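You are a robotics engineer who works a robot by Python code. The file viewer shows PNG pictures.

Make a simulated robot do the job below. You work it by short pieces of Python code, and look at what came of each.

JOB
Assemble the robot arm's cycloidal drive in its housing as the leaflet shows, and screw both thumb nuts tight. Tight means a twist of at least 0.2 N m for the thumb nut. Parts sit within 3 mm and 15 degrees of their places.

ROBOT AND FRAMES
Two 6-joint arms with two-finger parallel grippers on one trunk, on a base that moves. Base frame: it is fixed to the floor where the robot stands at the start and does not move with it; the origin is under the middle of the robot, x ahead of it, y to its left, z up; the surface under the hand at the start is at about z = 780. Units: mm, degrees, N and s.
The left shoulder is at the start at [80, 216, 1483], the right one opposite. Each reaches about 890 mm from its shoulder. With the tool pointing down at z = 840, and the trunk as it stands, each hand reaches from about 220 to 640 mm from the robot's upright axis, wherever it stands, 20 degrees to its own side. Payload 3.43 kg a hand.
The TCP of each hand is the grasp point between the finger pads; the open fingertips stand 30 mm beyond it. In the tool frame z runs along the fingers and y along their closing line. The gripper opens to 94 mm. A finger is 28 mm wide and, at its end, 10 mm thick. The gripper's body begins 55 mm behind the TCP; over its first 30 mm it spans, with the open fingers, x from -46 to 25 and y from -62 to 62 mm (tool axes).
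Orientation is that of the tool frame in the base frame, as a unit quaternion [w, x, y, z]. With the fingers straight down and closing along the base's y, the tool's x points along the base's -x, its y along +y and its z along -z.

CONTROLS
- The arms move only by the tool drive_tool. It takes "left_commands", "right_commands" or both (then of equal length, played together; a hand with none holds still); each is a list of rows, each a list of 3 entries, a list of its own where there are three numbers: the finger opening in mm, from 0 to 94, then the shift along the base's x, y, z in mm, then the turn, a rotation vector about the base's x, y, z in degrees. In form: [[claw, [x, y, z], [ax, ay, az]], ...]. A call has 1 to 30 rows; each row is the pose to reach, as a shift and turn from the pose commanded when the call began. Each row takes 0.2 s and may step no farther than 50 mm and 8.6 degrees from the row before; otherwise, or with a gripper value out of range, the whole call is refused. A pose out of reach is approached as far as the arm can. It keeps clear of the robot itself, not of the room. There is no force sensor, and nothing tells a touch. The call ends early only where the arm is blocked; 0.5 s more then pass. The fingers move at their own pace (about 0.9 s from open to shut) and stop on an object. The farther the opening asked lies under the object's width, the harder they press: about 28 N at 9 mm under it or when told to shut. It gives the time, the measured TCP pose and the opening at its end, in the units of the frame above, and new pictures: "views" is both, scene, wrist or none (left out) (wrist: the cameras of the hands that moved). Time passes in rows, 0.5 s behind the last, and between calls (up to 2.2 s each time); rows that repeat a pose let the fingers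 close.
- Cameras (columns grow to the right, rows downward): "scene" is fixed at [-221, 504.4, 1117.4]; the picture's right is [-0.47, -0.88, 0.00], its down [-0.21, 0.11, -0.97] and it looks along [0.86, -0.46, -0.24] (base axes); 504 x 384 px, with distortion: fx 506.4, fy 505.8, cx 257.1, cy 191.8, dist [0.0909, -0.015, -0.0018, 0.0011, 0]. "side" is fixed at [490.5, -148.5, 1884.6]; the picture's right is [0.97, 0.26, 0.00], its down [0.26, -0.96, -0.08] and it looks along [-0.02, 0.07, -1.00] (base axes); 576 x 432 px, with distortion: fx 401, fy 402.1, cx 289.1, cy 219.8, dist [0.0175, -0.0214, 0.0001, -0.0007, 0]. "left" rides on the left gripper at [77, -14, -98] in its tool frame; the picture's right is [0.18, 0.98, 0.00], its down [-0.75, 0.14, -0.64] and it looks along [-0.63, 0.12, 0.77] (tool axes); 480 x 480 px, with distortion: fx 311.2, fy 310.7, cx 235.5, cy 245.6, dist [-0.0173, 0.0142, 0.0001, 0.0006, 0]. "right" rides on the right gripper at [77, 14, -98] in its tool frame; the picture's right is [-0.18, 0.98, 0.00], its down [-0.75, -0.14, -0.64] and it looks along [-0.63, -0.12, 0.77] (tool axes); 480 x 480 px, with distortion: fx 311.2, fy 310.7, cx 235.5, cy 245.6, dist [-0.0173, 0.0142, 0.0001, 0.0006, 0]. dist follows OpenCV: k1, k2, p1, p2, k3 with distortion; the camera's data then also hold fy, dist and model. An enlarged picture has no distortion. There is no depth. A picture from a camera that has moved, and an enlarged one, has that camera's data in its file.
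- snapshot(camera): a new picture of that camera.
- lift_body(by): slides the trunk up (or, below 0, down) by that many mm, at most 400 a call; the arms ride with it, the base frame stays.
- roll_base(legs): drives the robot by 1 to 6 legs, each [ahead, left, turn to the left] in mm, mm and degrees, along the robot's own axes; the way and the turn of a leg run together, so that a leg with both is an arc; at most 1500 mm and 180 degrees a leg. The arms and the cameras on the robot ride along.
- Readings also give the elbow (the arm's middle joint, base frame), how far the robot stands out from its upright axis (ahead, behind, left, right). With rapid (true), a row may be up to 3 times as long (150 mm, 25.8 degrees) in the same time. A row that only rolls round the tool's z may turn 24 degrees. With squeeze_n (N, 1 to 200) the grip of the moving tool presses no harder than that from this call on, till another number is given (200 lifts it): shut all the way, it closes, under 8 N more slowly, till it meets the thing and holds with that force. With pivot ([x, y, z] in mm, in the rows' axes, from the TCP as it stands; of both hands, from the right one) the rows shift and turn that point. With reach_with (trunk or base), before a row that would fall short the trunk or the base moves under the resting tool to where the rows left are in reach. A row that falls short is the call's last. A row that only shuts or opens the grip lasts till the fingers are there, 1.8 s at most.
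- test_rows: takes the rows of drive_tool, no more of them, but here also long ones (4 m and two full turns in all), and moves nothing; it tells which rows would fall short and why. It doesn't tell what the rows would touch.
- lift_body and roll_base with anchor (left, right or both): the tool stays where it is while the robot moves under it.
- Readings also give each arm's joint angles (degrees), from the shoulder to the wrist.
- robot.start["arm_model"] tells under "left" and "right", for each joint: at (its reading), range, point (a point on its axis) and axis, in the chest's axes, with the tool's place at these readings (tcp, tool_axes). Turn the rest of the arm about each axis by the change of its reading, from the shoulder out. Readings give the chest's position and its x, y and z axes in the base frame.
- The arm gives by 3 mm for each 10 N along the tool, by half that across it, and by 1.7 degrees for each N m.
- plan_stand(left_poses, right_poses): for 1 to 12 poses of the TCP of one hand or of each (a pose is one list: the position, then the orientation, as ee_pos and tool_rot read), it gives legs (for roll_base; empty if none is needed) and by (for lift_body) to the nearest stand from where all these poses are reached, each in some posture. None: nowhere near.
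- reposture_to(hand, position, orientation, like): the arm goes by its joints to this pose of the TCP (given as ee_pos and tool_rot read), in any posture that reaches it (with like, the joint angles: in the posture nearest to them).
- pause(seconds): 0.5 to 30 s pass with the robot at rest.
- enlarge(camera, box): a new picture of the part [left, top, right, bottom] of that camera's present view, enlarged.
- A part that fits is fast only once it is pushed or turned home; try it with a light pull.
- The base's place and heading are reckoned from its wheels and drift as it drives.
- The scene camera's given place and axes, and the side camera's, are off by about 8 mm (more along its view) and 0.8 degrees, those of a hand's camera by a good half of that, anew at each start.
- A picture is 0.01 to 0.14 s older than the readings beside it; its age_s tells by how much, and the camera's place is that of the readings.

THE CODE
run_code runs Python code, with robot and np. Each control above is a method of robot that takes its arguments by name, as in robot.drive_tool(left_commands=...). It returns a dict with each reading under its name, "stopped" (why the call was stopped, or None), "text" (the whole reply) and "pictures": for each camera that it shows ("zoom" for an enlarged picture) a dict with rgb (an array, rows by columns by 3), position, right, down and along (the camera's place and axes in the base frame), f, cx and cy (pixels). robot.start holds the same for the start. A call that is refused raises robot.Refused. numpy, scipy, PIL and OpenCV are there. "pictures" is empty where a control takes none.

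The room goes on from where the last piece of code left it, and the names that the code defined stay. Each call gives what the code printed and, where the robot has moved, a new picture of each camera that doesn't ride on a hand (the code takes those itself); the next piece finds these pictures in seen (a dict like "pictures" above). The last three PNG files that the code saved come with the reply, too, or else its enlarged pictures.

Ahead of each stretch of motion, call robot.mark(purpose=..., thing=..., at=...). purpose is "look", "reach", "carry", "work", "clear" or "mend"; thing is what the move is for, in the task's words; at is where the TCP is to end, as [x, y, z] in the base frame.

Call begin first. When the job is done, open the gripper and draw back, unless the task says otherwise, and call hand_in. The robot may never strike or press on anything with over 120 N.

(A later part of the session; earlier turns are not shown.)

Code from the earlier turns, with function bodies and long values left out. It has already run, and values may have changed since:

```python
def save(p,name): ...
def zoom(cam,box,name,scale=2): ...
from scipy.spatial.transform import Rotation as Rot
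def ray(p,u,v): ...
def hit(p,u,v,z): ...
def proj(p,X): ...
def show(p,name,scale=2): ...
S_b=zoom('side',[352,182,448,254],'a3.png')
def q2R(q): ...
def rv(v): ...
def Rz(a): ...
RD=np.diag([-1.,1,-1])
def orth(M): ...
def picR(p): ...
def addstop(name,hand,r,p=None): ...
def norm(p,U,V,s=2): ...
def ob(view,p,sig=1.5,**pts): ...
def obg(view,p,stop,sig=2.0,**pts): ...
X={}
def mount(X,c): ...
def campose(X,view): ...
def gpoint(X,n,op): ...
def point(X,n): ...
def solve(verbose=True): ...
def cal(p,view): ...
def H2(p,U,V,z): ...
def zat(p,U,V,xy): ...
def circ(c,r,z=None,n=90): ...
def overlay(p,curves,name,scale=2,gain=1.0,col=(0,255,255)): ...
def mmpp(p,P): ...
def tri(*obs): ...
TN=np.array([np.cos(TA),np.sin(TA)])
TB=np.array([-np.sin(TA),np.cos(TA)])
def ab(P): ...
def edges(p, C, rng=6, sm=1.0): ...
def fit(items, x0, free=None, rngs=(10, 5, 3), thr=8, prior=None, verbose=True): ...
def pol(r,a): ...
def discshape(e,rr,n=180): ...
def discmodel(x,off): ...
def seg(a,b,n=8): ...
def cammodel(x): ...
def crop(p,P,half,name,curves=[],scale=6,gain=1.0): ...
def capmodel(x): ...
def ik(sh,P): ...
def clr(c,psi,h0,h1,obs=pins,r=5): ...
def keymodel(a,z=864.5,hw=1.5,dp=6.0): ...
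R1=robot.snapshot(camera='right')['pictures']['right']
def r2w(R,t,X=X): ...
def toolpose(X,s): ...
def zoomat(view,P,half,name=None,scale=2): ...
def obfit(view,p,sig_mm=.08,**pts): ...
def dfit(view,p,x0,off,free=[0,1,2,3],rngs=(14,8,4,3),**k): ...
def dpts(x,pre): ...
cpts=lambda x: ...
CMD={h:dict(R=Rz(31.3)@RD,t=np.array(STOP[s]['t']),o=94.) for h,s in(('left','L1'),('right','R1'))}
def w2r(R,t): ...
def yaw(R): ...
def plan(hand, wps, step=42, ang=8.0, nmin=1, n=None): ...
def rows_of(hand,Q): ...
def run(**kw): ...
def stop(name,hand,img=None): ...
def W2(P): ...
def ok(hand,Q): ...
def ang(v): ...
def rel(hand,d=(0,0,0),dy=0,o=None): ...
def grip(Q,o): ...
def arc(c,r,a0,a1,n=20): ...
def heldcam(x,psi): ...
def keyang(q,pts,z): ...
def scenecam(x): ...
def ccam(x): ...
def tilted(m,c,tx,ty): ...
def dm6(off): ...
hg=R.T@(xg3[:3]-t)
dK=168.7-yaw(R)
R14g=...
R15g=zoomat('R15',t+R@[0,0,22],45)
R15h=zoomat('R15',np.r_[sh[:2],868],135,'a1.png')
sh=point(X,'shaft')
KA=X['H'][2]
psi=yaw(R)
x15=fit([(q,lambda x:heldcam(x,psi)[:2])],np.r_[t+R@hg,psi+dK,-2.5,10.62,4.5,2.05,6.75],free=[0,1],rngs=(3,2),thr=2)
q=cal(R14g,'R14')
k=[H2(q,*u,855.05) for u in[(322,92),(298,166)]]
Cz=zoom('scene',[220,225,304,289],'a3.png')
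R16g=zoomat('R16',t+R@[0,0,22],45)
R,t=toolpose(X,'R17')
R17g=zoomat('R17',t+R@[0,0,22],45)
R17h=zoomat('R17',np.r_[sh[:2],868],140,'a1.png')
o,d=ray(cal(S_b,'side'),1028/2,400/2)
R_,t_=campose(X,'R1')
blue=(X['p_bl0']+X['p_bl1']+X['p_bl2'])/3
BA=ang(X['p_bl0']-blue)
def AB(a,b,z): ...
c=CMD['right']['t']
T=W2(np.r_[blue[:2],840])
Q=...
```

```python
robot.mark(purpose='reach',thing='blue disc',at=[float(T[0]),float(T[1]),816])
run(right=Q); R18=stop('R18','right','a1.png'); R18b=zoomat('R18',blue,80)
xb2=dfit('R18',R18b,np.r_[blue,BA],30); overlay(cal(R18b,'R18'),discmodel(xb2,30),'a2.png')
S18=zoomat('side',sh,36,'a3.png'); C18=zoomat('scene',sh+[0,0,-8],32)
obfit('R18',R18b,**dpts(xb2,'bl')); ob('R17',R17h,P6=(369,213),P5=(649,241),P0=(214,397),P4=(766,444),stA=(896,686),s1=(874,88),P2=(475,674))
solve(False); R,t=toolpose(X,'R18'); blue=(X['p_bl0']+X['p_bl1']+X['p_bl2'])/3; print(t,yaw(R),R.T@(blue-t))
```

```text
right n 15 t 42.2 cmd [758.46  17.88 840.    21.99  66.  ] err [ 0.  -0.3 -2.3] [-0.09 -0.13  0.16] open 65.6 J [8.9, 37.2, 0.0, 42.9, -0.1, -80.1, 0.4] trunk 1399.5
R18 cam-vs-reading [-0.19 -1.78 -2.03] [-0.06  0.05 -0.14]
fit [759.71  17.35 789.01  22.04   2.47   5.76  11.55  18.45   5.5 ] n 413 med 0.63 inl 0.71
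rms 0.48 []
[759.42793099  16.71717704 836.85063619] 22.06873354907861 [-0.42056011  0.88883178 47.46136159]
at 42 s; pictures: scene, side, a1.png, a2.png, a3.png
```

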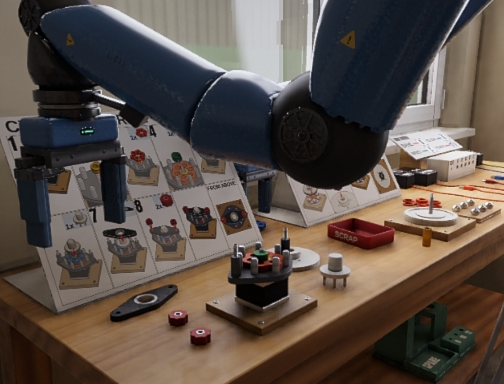

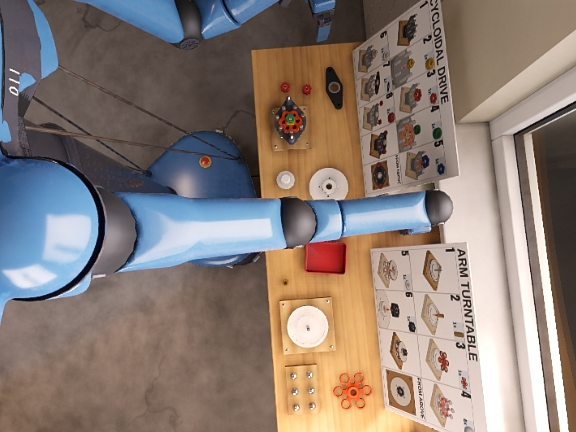

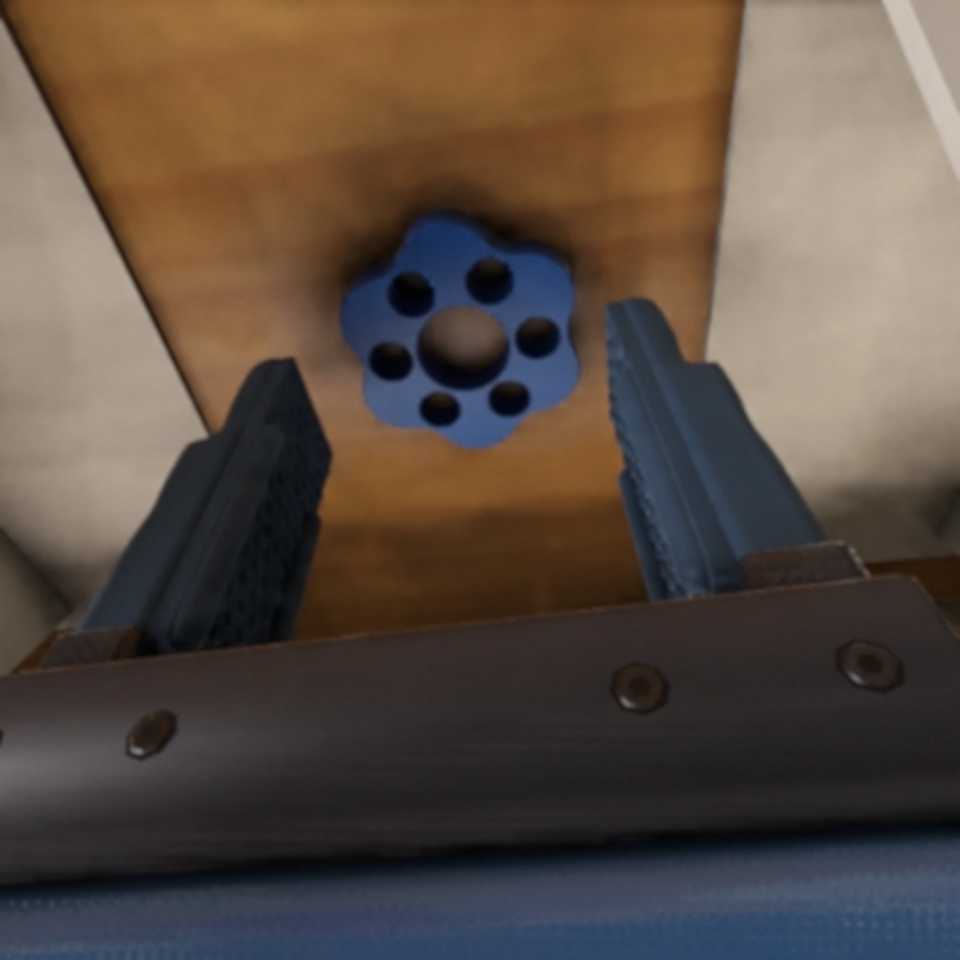

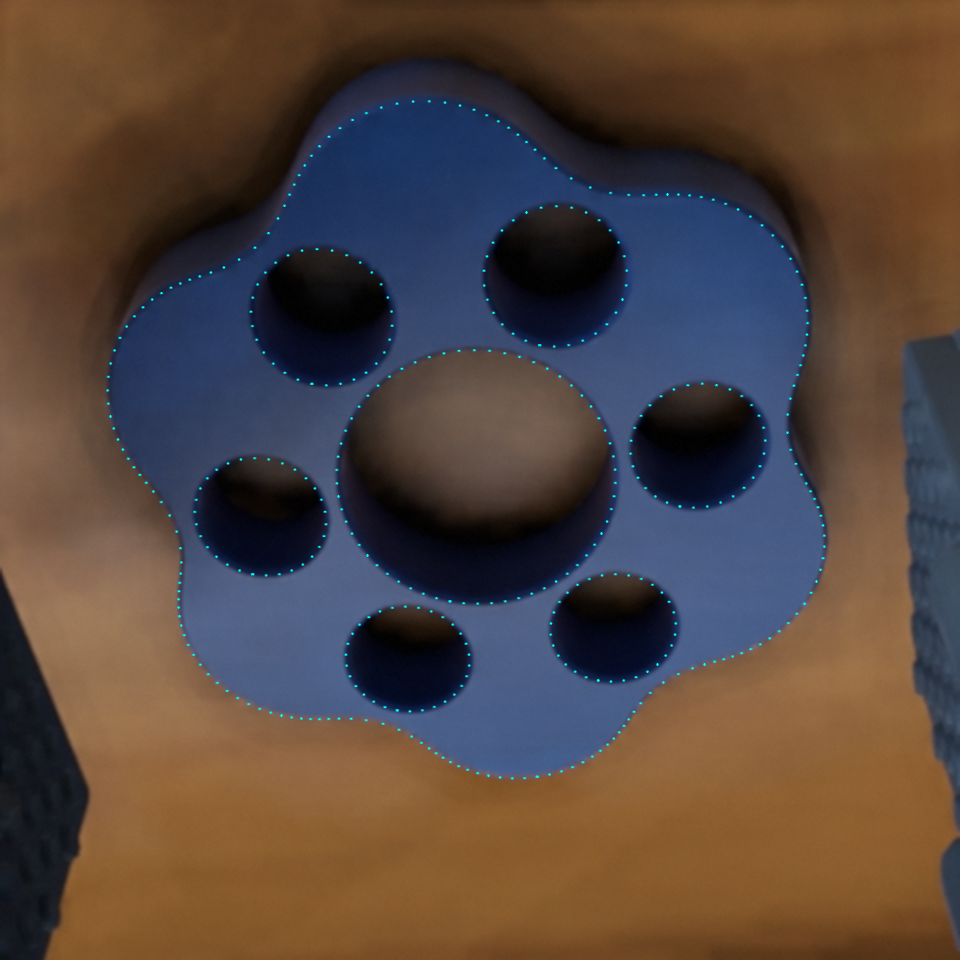

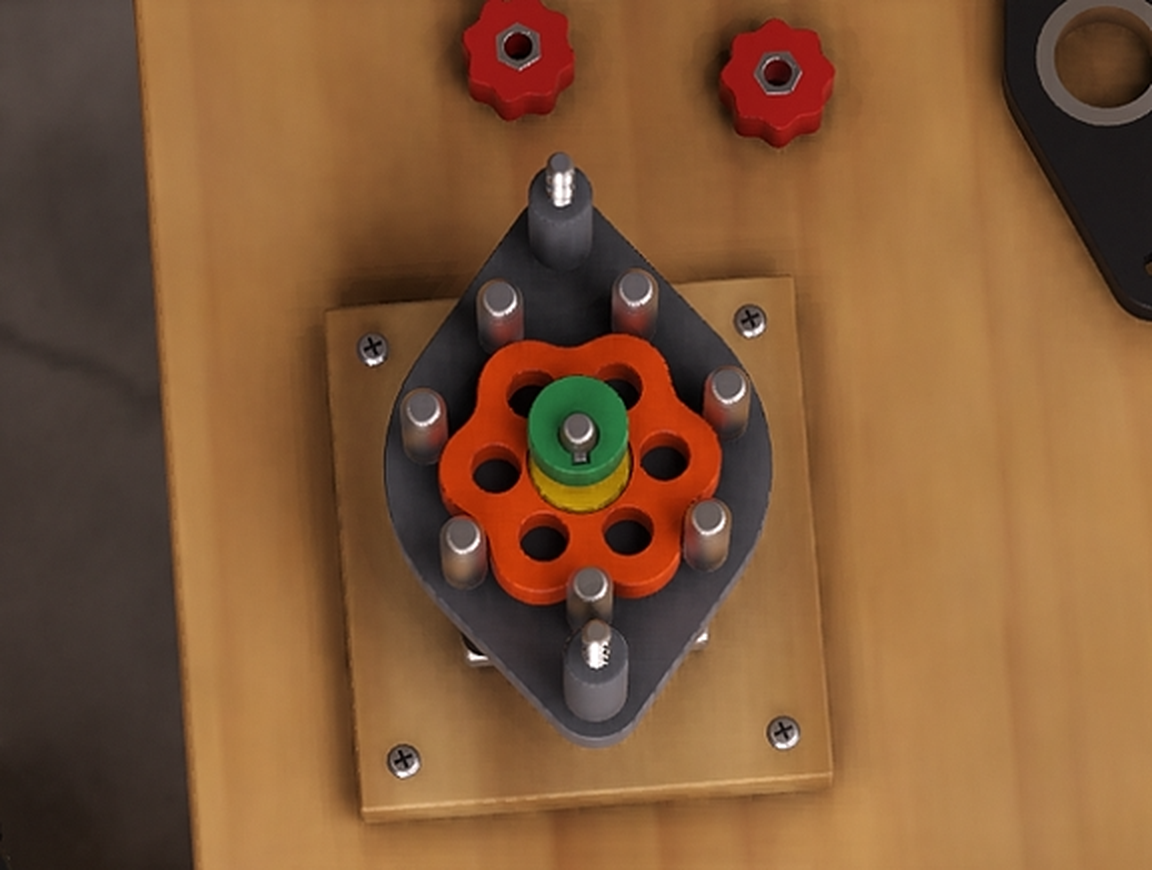

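```python
d=blue+[0,0,26.0]-t; dy=ang(X['p_bl0']-blue)-yaw(R)
Q=plan('right',[rel('right',d*[1,1,.55],dy,65),rel('right',d,dy,62)],step=10)
if ok('right',Q):
    run(right=Q); R19=stop('R19','right'); R,t=toolpose(X,'R19'); R19b=zoomat('R19',blue,95,'a2.png')
    xb3=dfit('R19',R19b,np.r_[blue,BA],30,rngs=(20,10,5,3)); print('in tool',R.T@(xb3[:3]-t),xb3[3]-yaw(R))
```

```text
every row is in reach
right n 3 t 43.4 cmd [758.61  18.78 818.54  21.93  62.  ] err [-0.4 -0.8 -0.9] [-0.09 -0.13  0.22] open 61.8 J [8.8, 39.6, 0.0, 34.8, -0.1, -74.3, 0.5] trunk 1399.5
R19 cam-vs-reading [-1.3  -0.14 -1.97] [-0.12 -0.08 -0.04]
fit [759.27  17.47 788.94  22.16   2.47   5.76  11.55  18.45   5.5 ] n 409 med 0.58 inl 0.76
in tool [-0.42403543 -0.31509261 27.67816868] 0.026804986084528082
at 43 s; pictures: scene, side, a2.png
```

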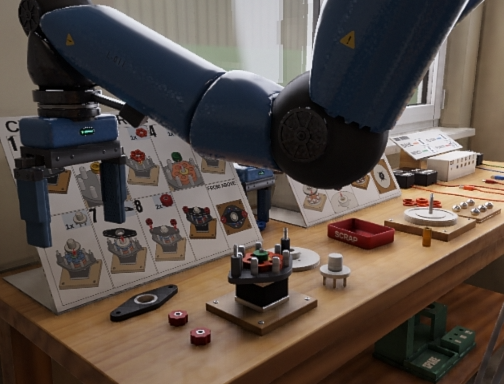

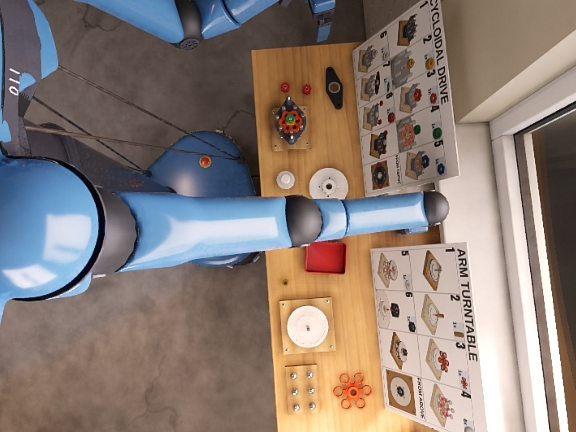

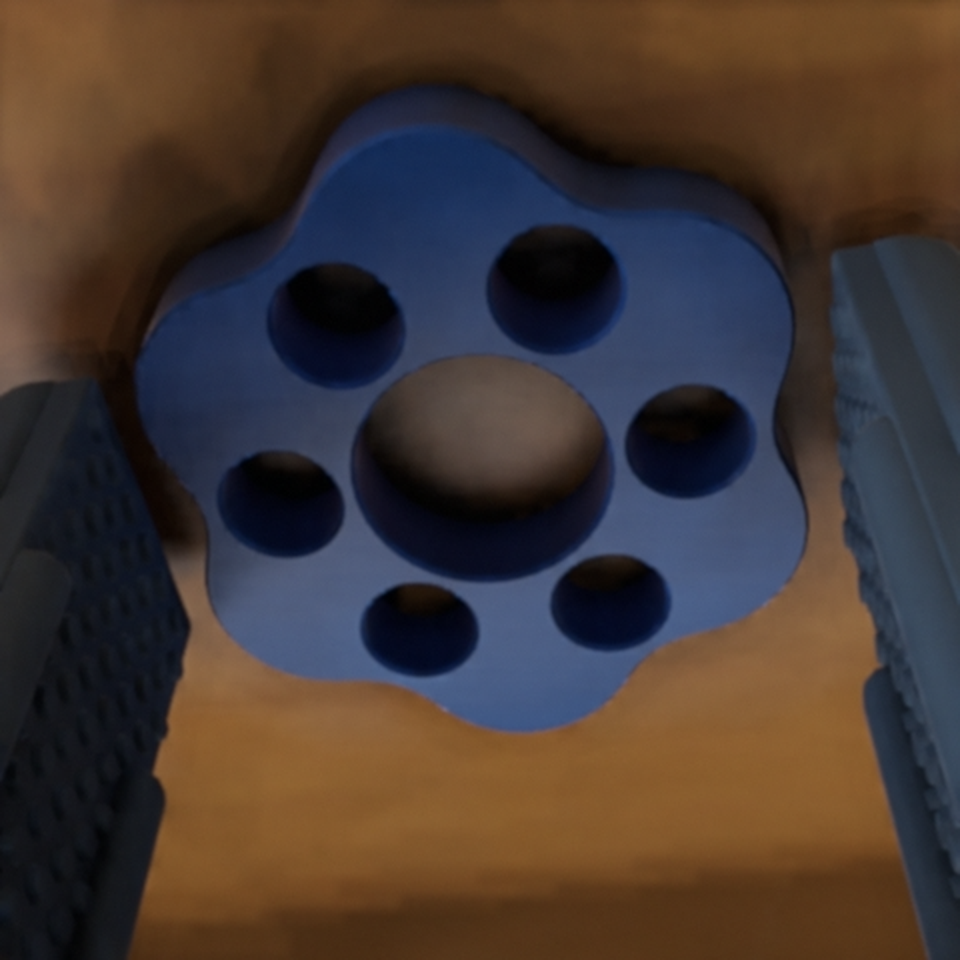

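```python
p_,y_,o_=rel('right',R@np.array([-.3,-.3,0])+[0,0,-1.4])
run(right=np.array([np.r_[p_,y_,62],np.r_[p_,y_,44]])); R20=stop('R20','right'); R,t=toolpose(X,'R20'); R20b=zoomat('R20',t+R@[0,0,26],95,'a2.png')
xb4=dfit('R20',R20b,np.r_[t+R@[0,0,26.2],yaw(R)],30); hb=R.T@(xb4[:3]-t); dB=xb4[3]-yaw(R); print('in tool',hb,dB)
sh=point(X,'shaft'); KA=X['H'][2]
camG=fit([(cal(S18,'side'),lambda x:[arc(x[:3],10.8,0,220,40)]),(cal(C18,'scene'),lambda x:[arc(x[:3],10.65,30,290,50)]),(cal(R17g,'R17'),lambda x:[arc(x[:3],10.62,0,90,20),arc(x[:3],10.62,170,290,30)])],np.r_[(sh+pol(-2.5,KA))[:2],865],rngs=(6,3,2),thr=3)
print('green - ideal',camG-(sh+pol(-2.5,KA)))
overlay(cal(C18,'scene'),[circ(camG,10.65)],'a1.png',gain=1.5); overlay(cal(R17g,'R17'),[circ(camG,10.65)],'a3.png',gain=2)
```

```text
right n 2 t 44.3 cmd [759.    18.61 817.14  21.93  44.  ] err [-0.2 -1.3 -1.2] [-0.09 -0.13  0.22] open 55.6 J [8.9, 40.1, 0.0, 33.6, -0.1, -73.6, 0.4] trunk 1399.5
R20 cam-vs-reading [-0.56  0.09  0.59] [-0.06  0.04 -0.16]
fit [759.49  16.9  789.84  22.08   2.47   5.76  11.55  18.45   5.5 ] n 396 med 0.68 inl 0.77
in tool [ 0.24487294 -0.04039185 26.35286627] 0.004932352689227315
fit [401.44 183.62 865.07] n 100 med 0.26 inl 0.96
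green - ideal [ 0.05418642 -0.06928914 -4.94661961]
at 44 s; pictures: scene, side, a2.png, a1.png, a3.png
```

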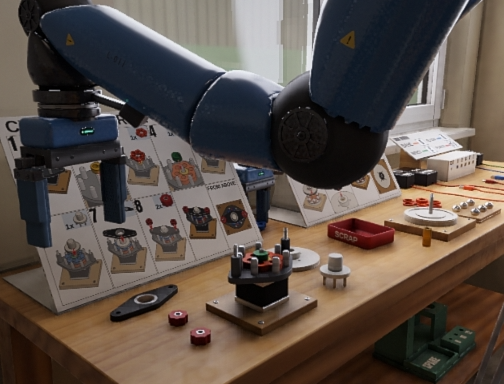

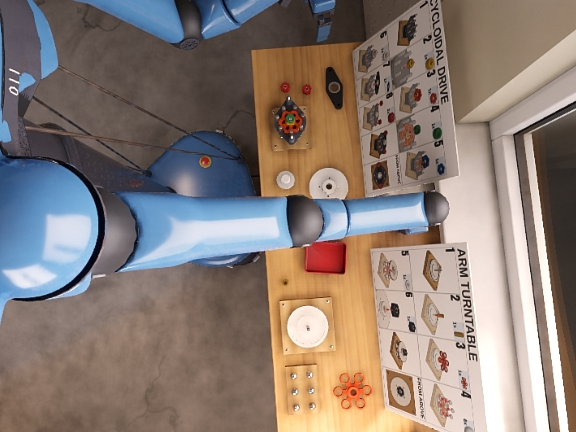

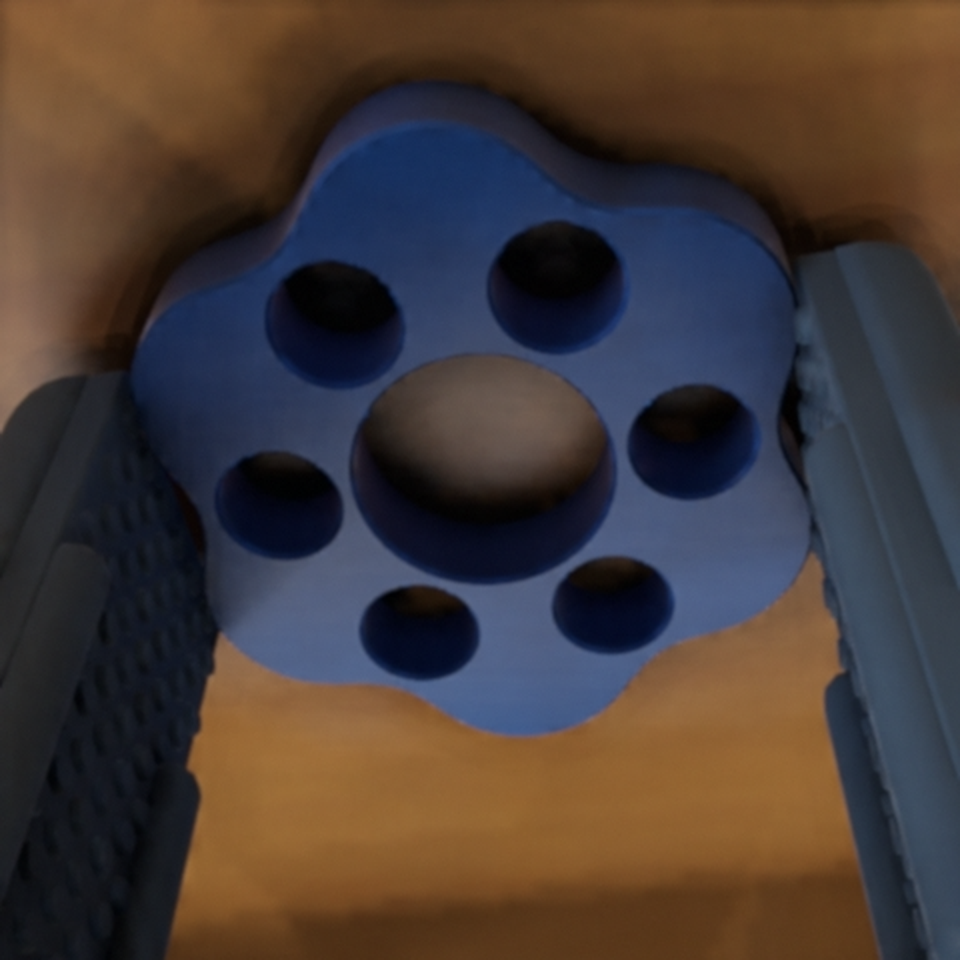

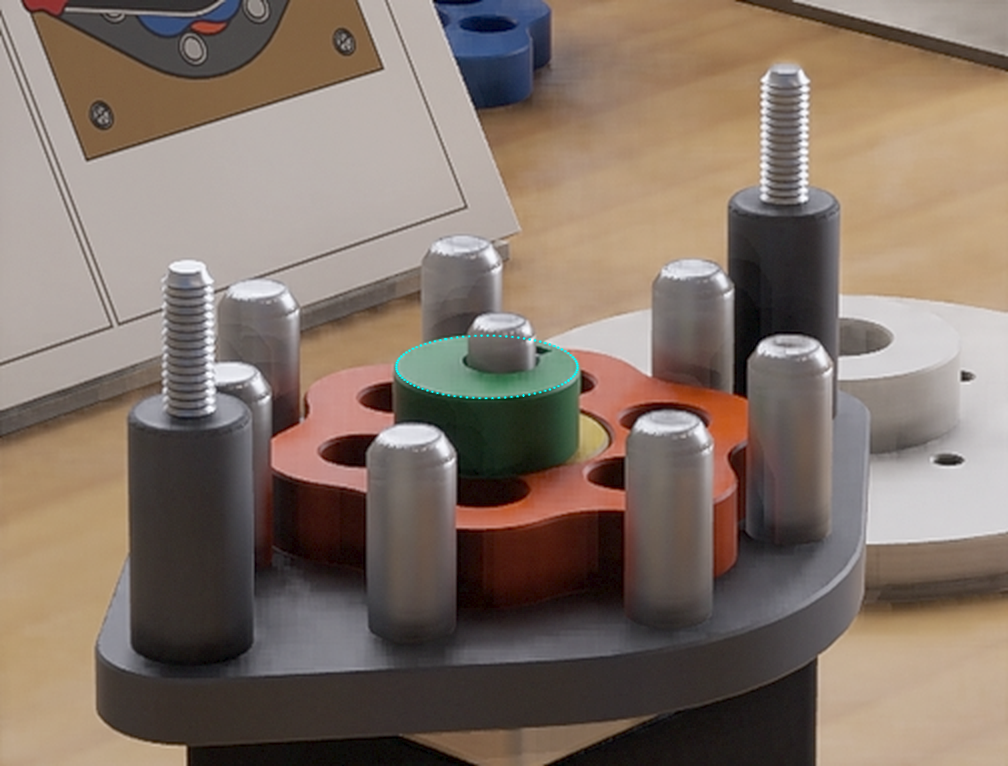

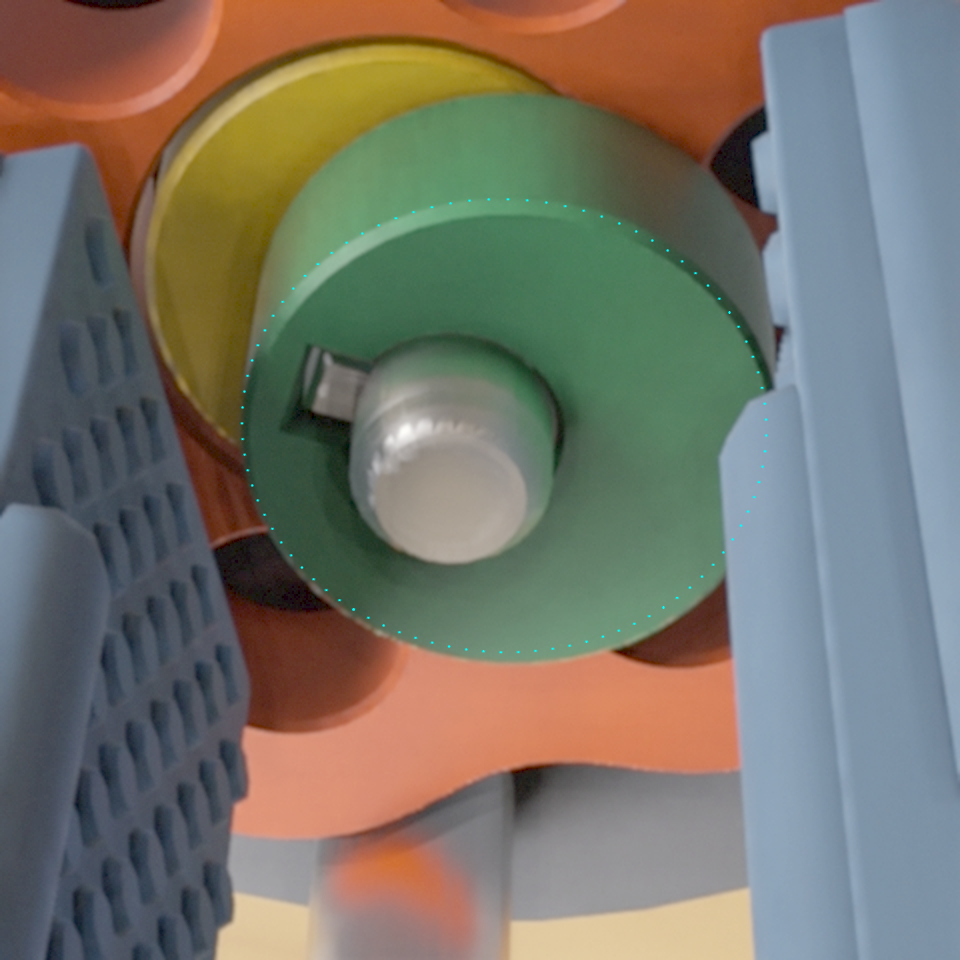

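```python
psi=KA+60-dB; T=W2(np.r_[camG[:2],884.5]-Rz(psi)@RD@hb); c=CMD['right']['t']; a0=ab(c)
Q=plan('right',[(AB(716,-235,838),22,44),(AB(660,-236,858),22,44),(AB(595,-226,880),20,44),(AB(540,-110,918),5,44),(np.r_[(T+pol(75,-15))[:2],934],psi+3,44),(np.r_[(T+pol(12,-5))[:2],932],psi,44),(T,psi,44)],step=34)
print([np.r_[ab(q[:3]),q[3:4].round()].tolist() for q in Q])
if ok('right',Q):
    robot.mark(purpose='carry',thing='blue disc',at=[float(T[0]),float(T[1]),899])
    run(right=Q); R21=stop('R21','right'); R,t=toolpose(X,'R21')
    R21h=zoomat('R21',np.r_[sh[:2],868],130,'a1.png'); R21b=zoomat('R21',t+R@[0,0,26],95); C21=zoomat('scene',sh+[0,0,3],36,'a3.png')
```

```text
[[716.3, -234.2, 836.2, 22.0], [699.6, -235.5, 846.8, 22.0], [670.1, -236.0, 854.7, 22.0], [639.7, -233.6, 864.5, 22.0], [607.4, -229.0, 875.1, 21.0], [581.2, -217.3, 886.0, 19.0], [564.0, -188.8, 897.6, 15.0], [552.0, -150.4, 908.6, 10.0], [540.3, -112.5, 917.4, 5.0], [529.2, -76.9, 924.3, 1.0], [520.3, -40.8, 930.3, -3.0], [508.2, -10.9, 933.6, -7.0], [488.3, 10.4, 933.9, -9.0], [463.5, 28.4, 933.1, -10.0], [447.1, 37.5, 930.3, -11.0], [438.8, 41.2, 910.9, -11.0]]
every row is in reach
right n 16 t 47.9 cmd [400.58 183.9  910.85 -10.78  44.  ] err [-1.  -0.5 -0.2] [-0.21  0.25 -0.12] open 55.5 J [-36.5, 9.5, 0.0, 99.4, 0.1, -109.0, 78.7] trunk 1399.5
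R21 cam-vs-reading [-1.1  -0.33 -0.25] [-0.01 -0.13  0.07]
at 48 s; pictures: scene, side, a1.png, a3.png
```

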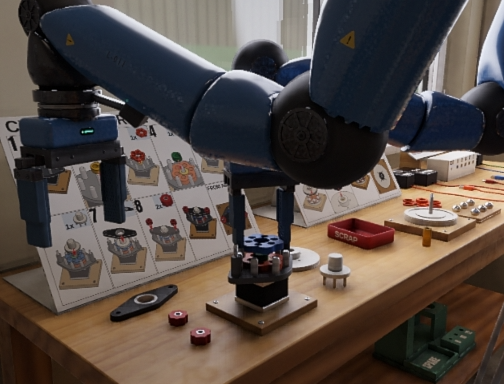

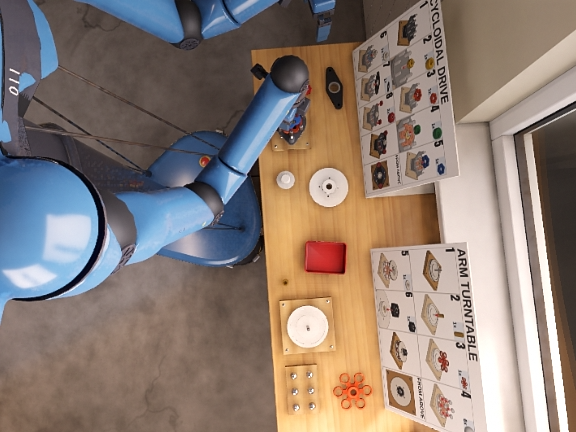

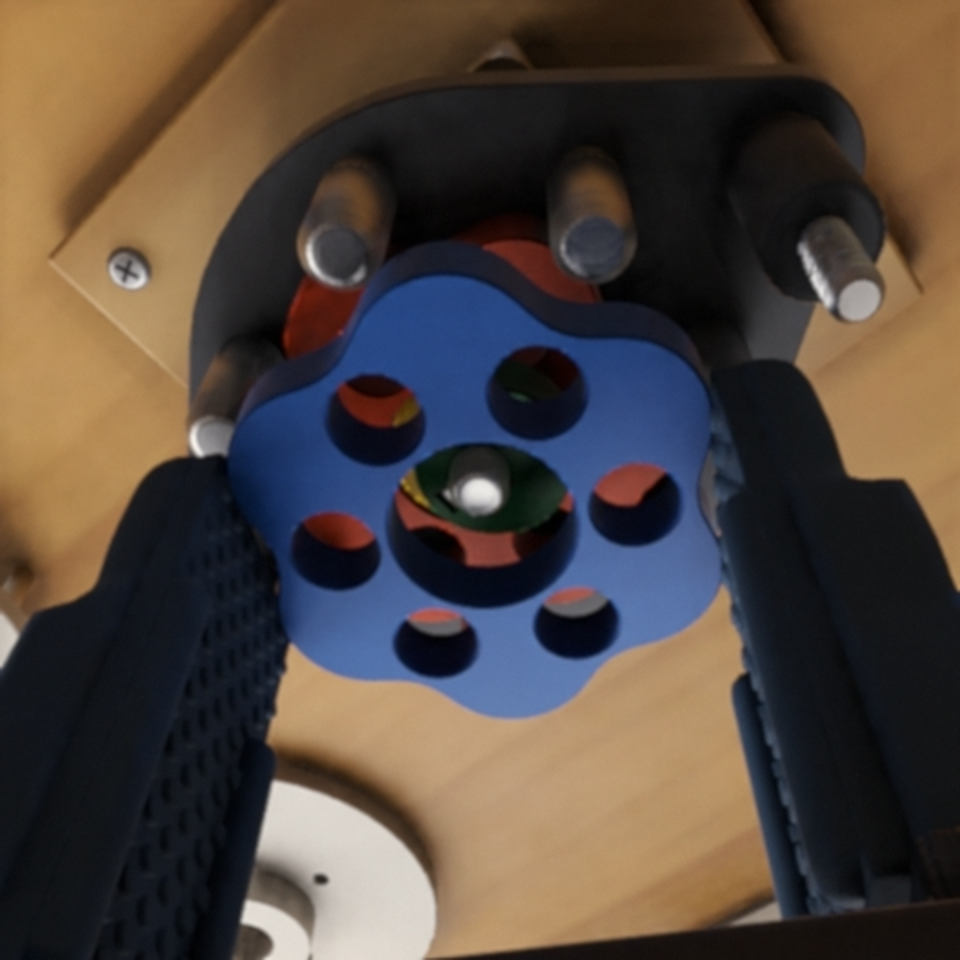

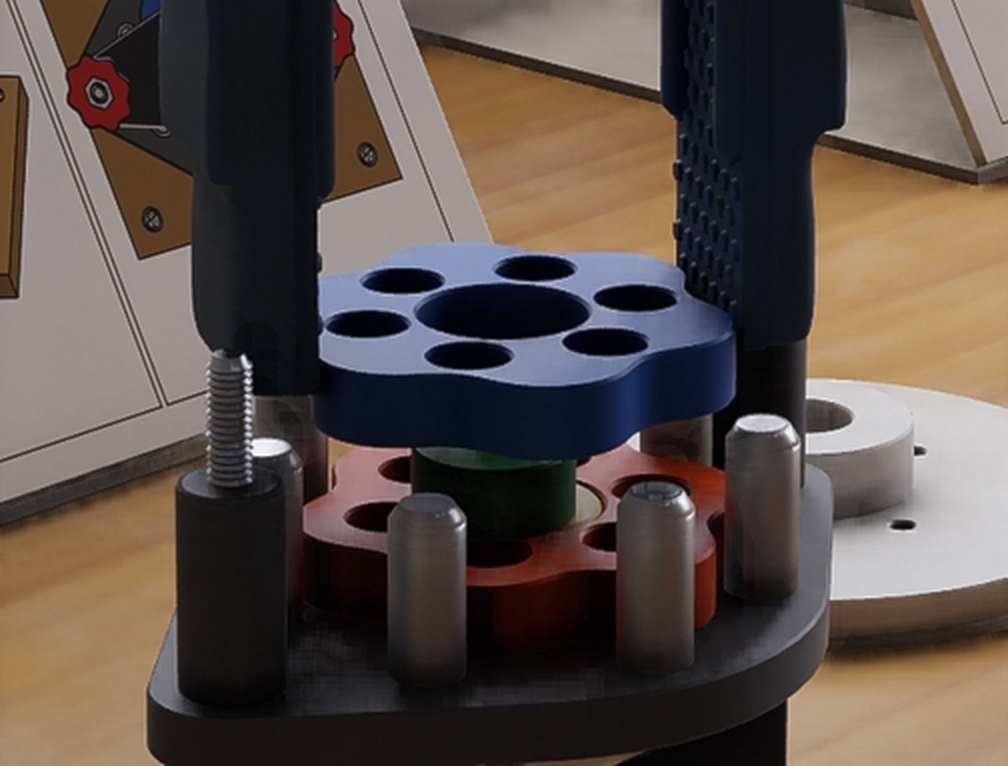

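```python
ob('R21',R21h,P5=(338,254),P4=(594,247),stA=(859,299),s4=(128,270),shaft=(480,495)); ob('R21',R21h,2.5,w2=(321,879),P6=(214,438))
solve(False); sh=point(X,'shaft'); KA=X['H'][2]; R,t=toolpose(X,'R21'); print(X['H'].round(2),X['s_R21'].round(2),t,yaw(R))
q=cal(R21b,'R21'); c9=cal(C21,'scene')
xa=fit([(q,dm6(30))],np.r_[t+R@hb,yaw(R),0,0],free=[0,1,2,3],rngs=(8,4,2))
x21=fit([(q,dm6(30)),(c9,dm6(30))],xa,rngs=(5,3,2))
overlay(q,dm6(30)(x21)+[circ(camG,10.65),circ(sh,2.6)],'a1.png',gain=1.5); overlay(c9,dm6(30)(x21)+[circ(camG,10.7)],'a2.png')
print('disc-cam',x21[:3]-camG,'cam-ideal',camG-(sh+pol(-2.5,KA)),'angle',x21[3]-(KA+60),'in hand',R.T@(x21[:3]-t))
```

```text
rms 0.5 [('R9', 'P3', [2.5, 0.7])]
[402.23 181.32 -70.78  34.   868.1   51.   889.48 870.05] [-0.14  0.31 -0.48 -0.02  0.03 -0.02] [400.01854976 183.28461462 910.09271938] -10.885474118132768
fit [400.12 183.07 883.13 -10.96   0.     0.  ] n 412 med 0.46 inl 0.88
fit [399.87 183.18 883.74 -11.03  -0.08   0.28] n 780 med 0.27 inl 0.88
disc-cam [-1.5740817  -0.43601323 18.67006778] cam-ideal [ 0.03725652 -0.05907609 -4.98786738] angle -0.2527235534931922 in hand [ 0.05202109 -0.0050775  26.35779466]
at 48 s; pictures: a1.png, a2.png
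```

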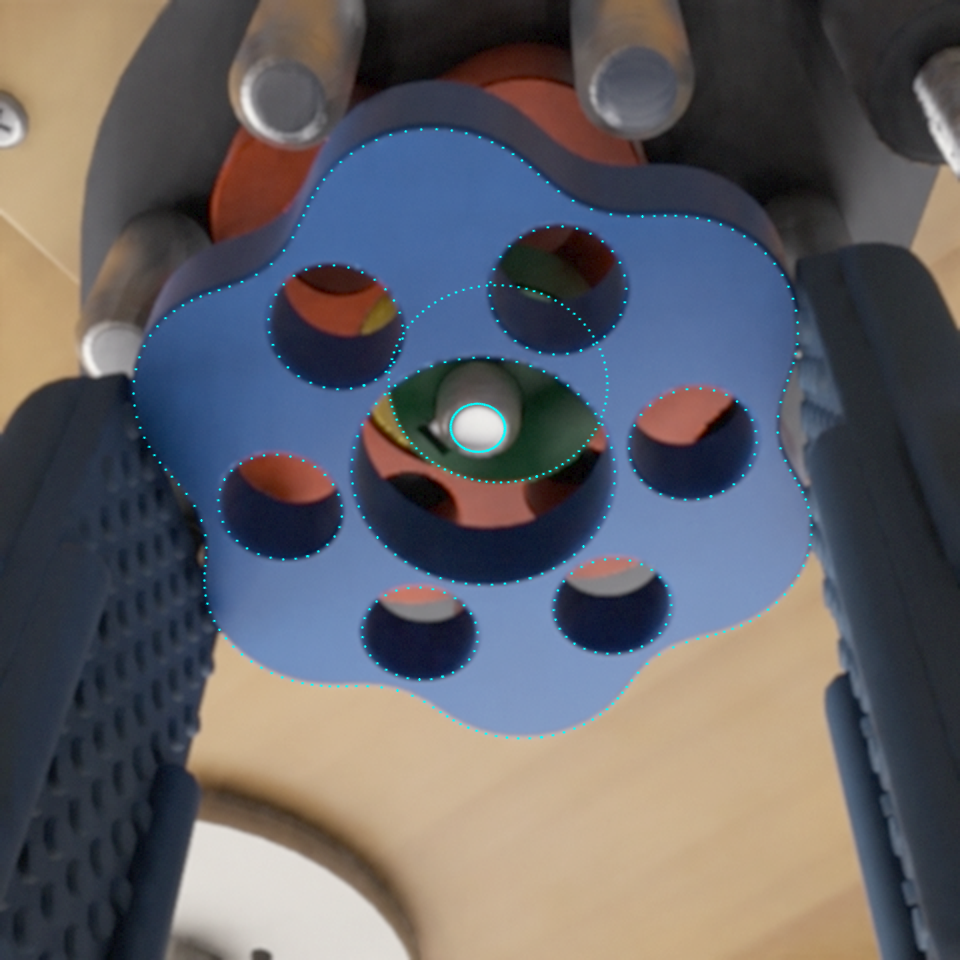

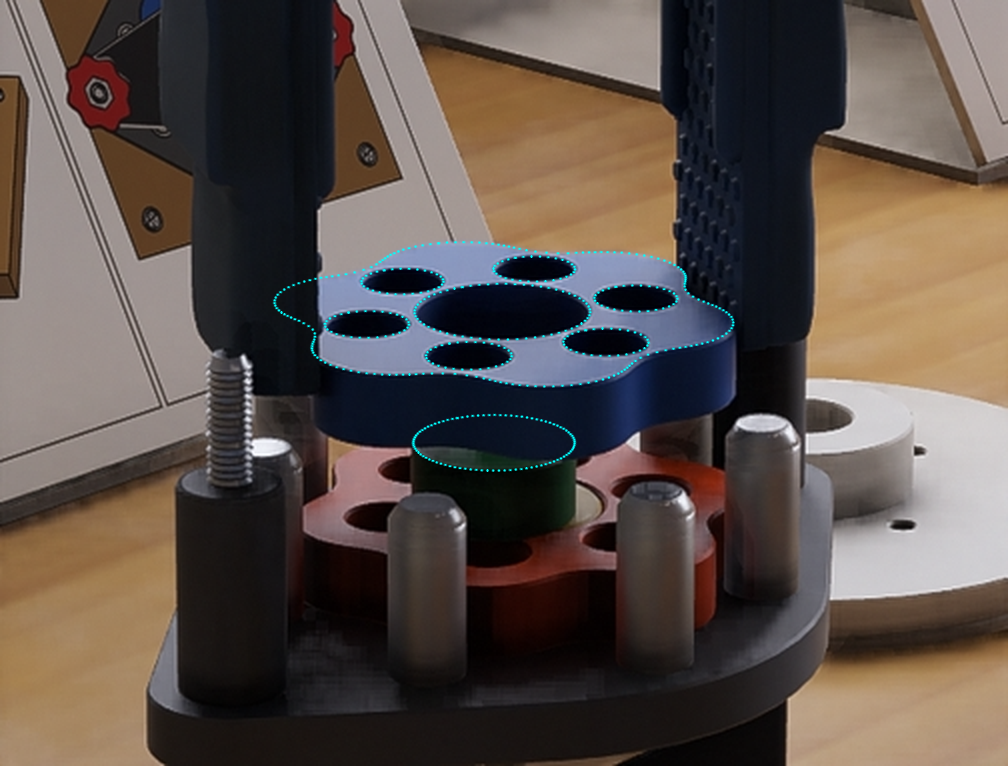

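```python
Q=plan('right',[rel('right',[1.45,.35,-3.5],.2),rel('right',[1.45,.35,-8],.2)],step=3.5)
run(right=Q); R22=stop('R22','right'); R,t=toolpose(X,'R22')
R22h=zoomat('R22',np.r_[sh[:2],868],130,'a1.png'); R22b=zoomat('R22',t+R@[0,0,26],95); C22=zoomat('scene',sh+[0,0,0],34,'a3.png')
```

```text
right n 3 t 48.8 cmd [402.03 184.25 902.85 -10.58  44.  ] err [-0.6  0.2 -1. ] [-0.21  0.25 -0.32] open 55.3 J [-36.1, 9.4, 0.0, 97.9, 0.2, -107.5, 78.3] trunk 1399.5
R22 cam-vs-reading [-0.3  -1.14 -0.85] [ 0.04 -0.06  0.07]
at 49 s; pictures: scene, side, a1.png, a3.png
```

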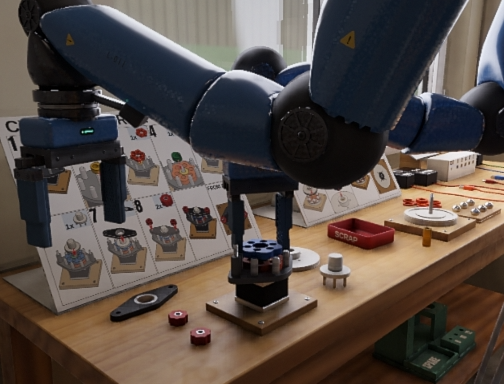

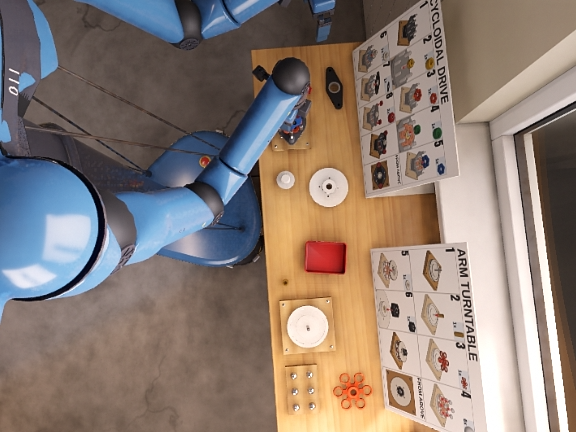

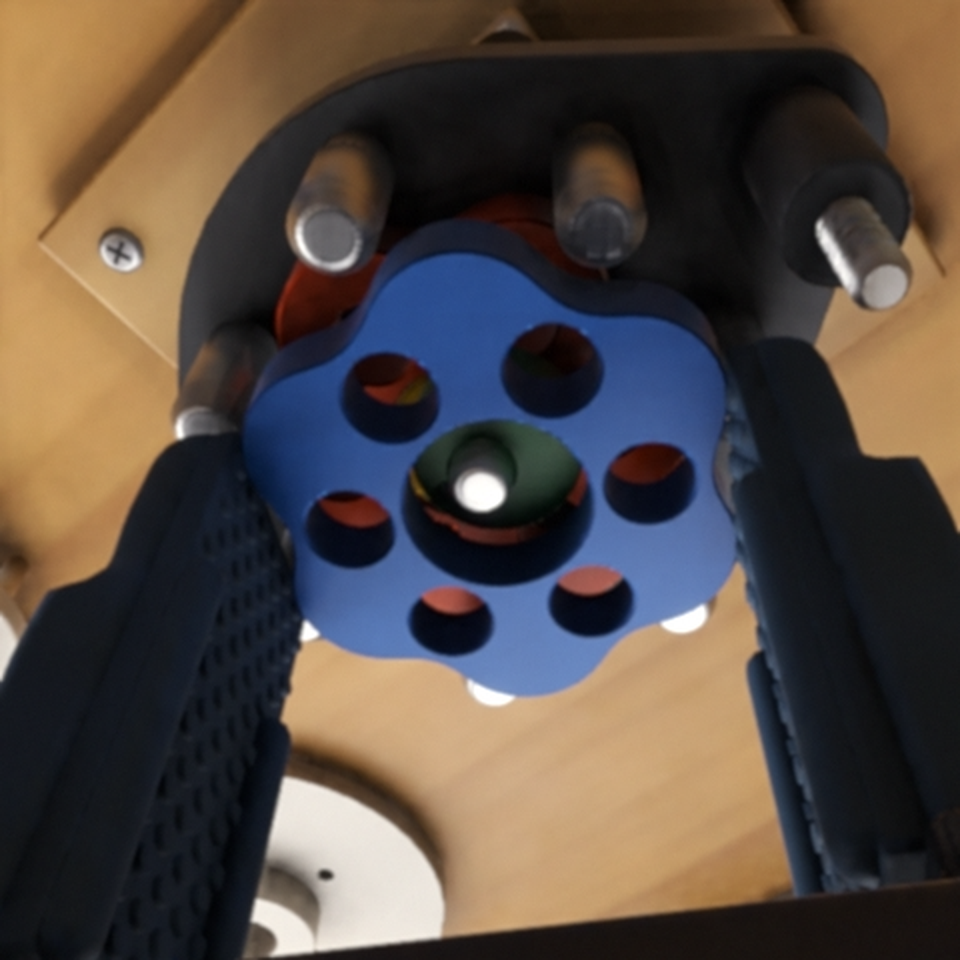

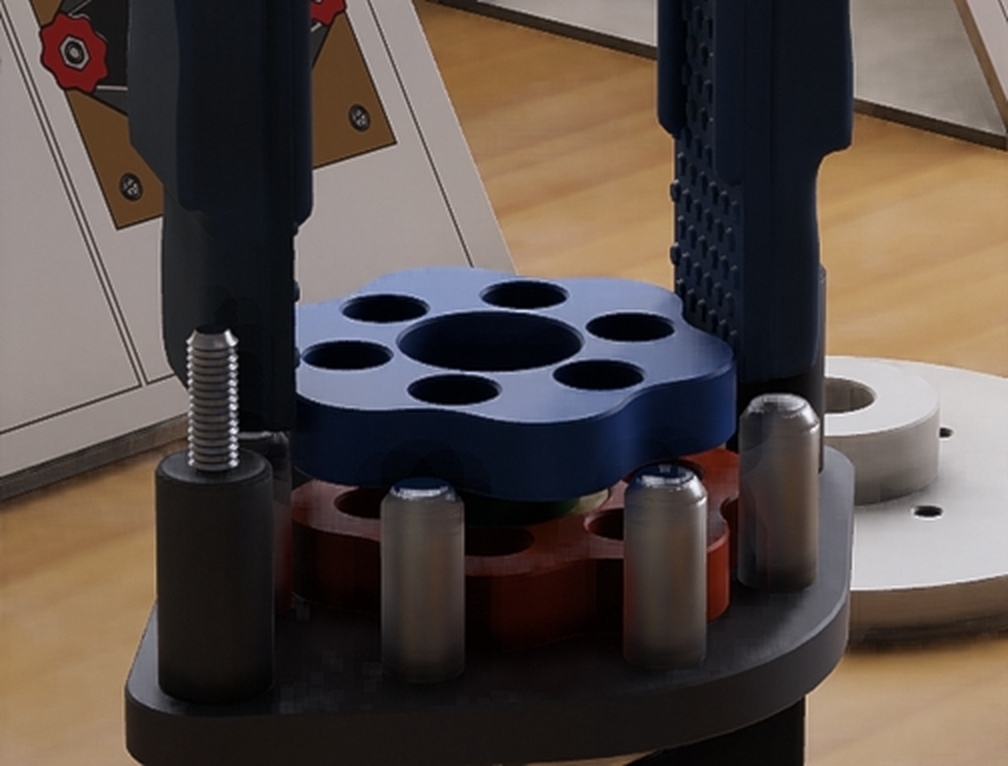

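```python
ob('R22',R22h,P5=(327,238),P4=(602,228),stA=(885,286),s4=(121,250),shaft=(480,490)); ob('R22',R22h,2.5,w2=(325,874))
solve(False); sh=point(X,'shaft'); KA=X['H'][2]; R,t=toolpose(X,'R22')
x22=fit([(cal(R22b,'R22'),dm6(30)),(cal(C22,'scene'),dm6(30))],np.r_[t+R@[0,0,26.36],yaw(R),0,0],rngs=(6,3,2))
e=x22[:3]-camG; print('disc-cam',e,x22[3]-KA-60,t)
if np.hypot(*e[:2])<.6:
    p_,y_,o_=rel('right',[-e[0]*.8,-e[1]*.8,898.7-t[2]]); c=CMD['right']['t']
    run(right=np.array([np.r_[p_[:2],c[2]*.6+p_[2]*.4,y_,44],np.r_[p_,y_,44],np.r_[p_,y_,44],np.r_[p_,y_,59.5]]))
    R23=stop('R23','right'); R23h=zoomat('R23',np.r_[sh[:2],865],120,'a1.png'); C23=zoomat('scene',sh+[0,0,-5],34,'a3.png')
```

```text
rms 0.5 [('R9', 'P3', [2.5, 0.7])]
fit [402.41 183.69 875.57 -11.04  -0.03   0.36] n 761 med 0.26 inl 0.85
disc-cam [ 0.96790654  0.07002122 10.50461581] -0.27422466192018646 [402.7480792  183.72557271 901.51345428]
at 49 s; pictures: none, as the robot has not moved
```

```python
p_,y_,o_=rel('right',[-.85,-.05,-2.9],.2); c=CMD['right']['t']
run(right=np.array([np.r_[p_[:2],c[2],y_,44],np.r_[p_[:2],c[2]-1,y_,44],np.r_[p_,y_,44]]))
R23=stop('R23','right'); R,t=toolpose(X,'R23'); R23h=zoomat('R23',np.r_[sh[:2],868],130,'a1.png'); R23b=zoomat('R23',t+R@[0,0,26],95); C23=zoomat('scene',sh+[0,0,0],34,'a3.png')
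x23=fit([(cal(C23,'scene'),dm6(30))],np.r_[camG[:2],872.7,x22[3:]],free=[2,3,4,5],rngs=(6,3,2))
```

```text
right n 3 t 49.9 cmd [401.18 184.2  899.95 -10.38  44.  ] err [-1.  -0.3 -1.7] [-0.21  0.25 -0.06] open 55.3 J [-36.3, 9.2, 0.0, 97.6, 0.2, -107.1, 78.0] trunk 1399.5
R23 cam-vs-reading [ 0.21 -1.28  1.14] [-0.03 -0.11  0.07]
fit [401.44 183.62 872.83 -10.6   -0.01   0.26] n 356 med 0.27 inl 0.97
at 50 s; pictures: scene, side, a1.png, a3.png
```

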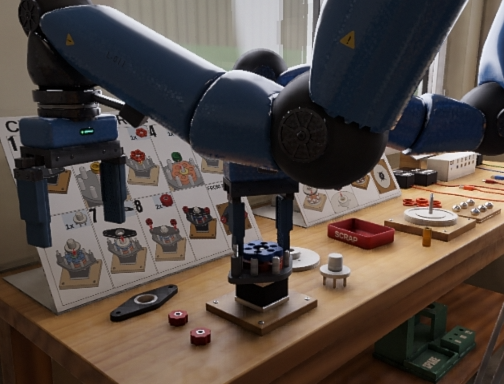

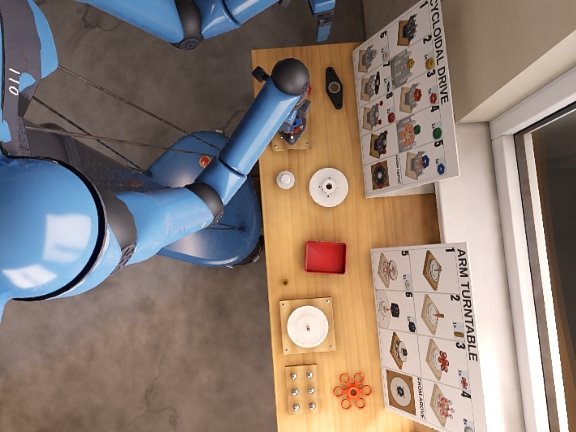

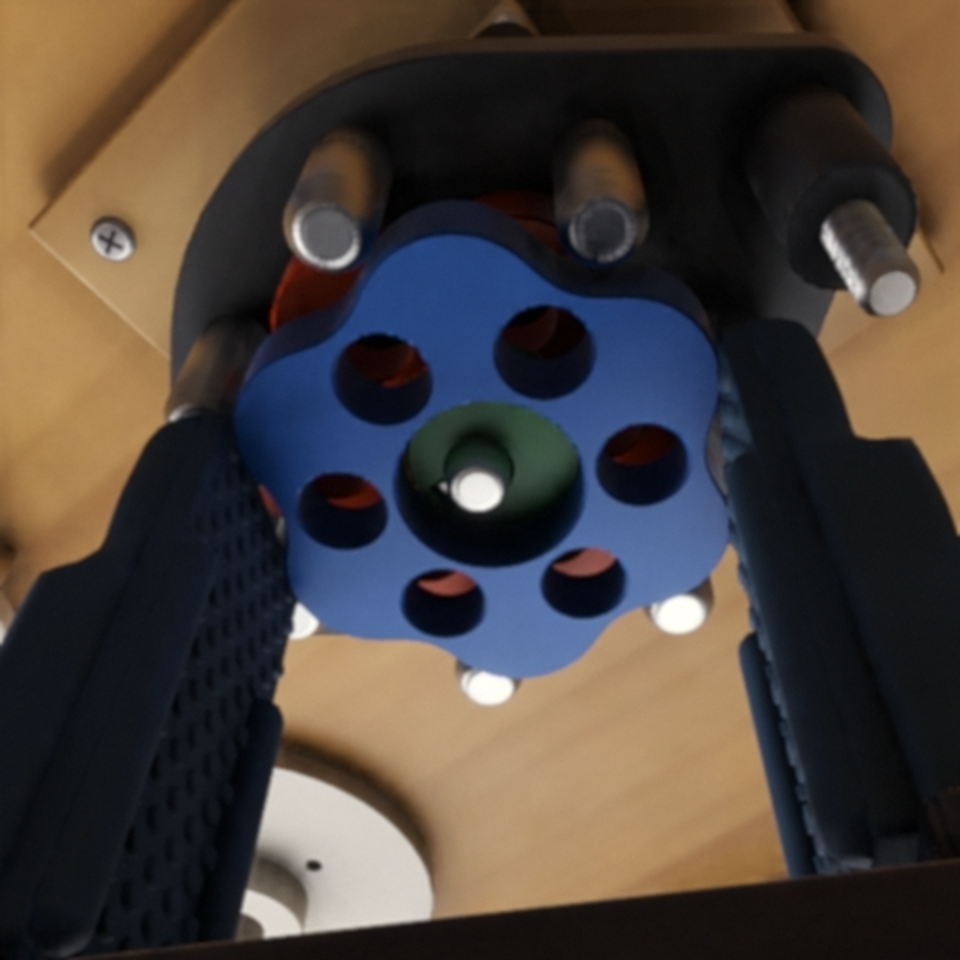

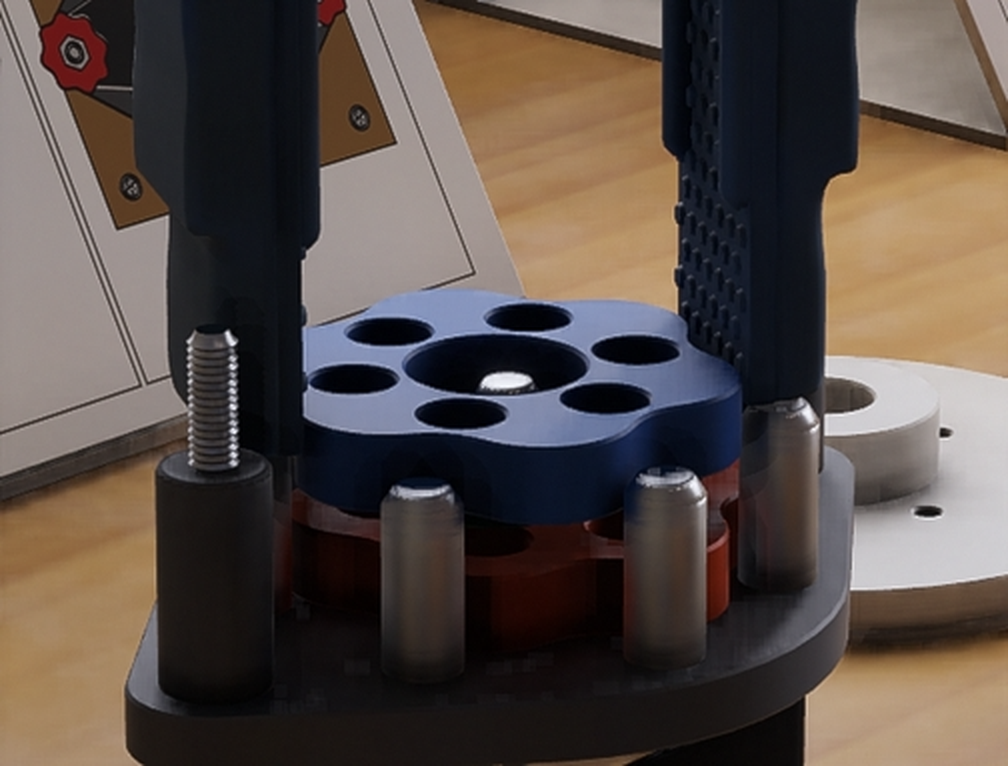

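```python
robot.mark(purpose='clear',thing='blue disc',at=CMD['right']['t'].tolist())
run(right=np.array([np.r_[CMD['right']['t'],CMD['right']['yaw'],59.5]]))
R24=stop('R24','right'); R24h=zoomat('R24',np.r_[sh[:2],865],120,'a1.png'); C24=zoomat('scene',sh+[0,0,-5],34,'a3.png')
```

```text
right n 1 t 50.6 cmd [401.18 184.2  899.95 -10.38  59.5 ] err [-0.8 -0.2 -1.7] [-0.09  0.24 -0.06] open 59.7 J [-36.2, 9.2, 0.0, 97.6, 0.2, -107.0, 77.9] trunk 1399.5
R24 cam-vs-reading [ 0.21 -1.25  1.11] [-0.07 -0.1   0.06]
at 51 s; pictures: scene, side, a1.png, a3.png
```

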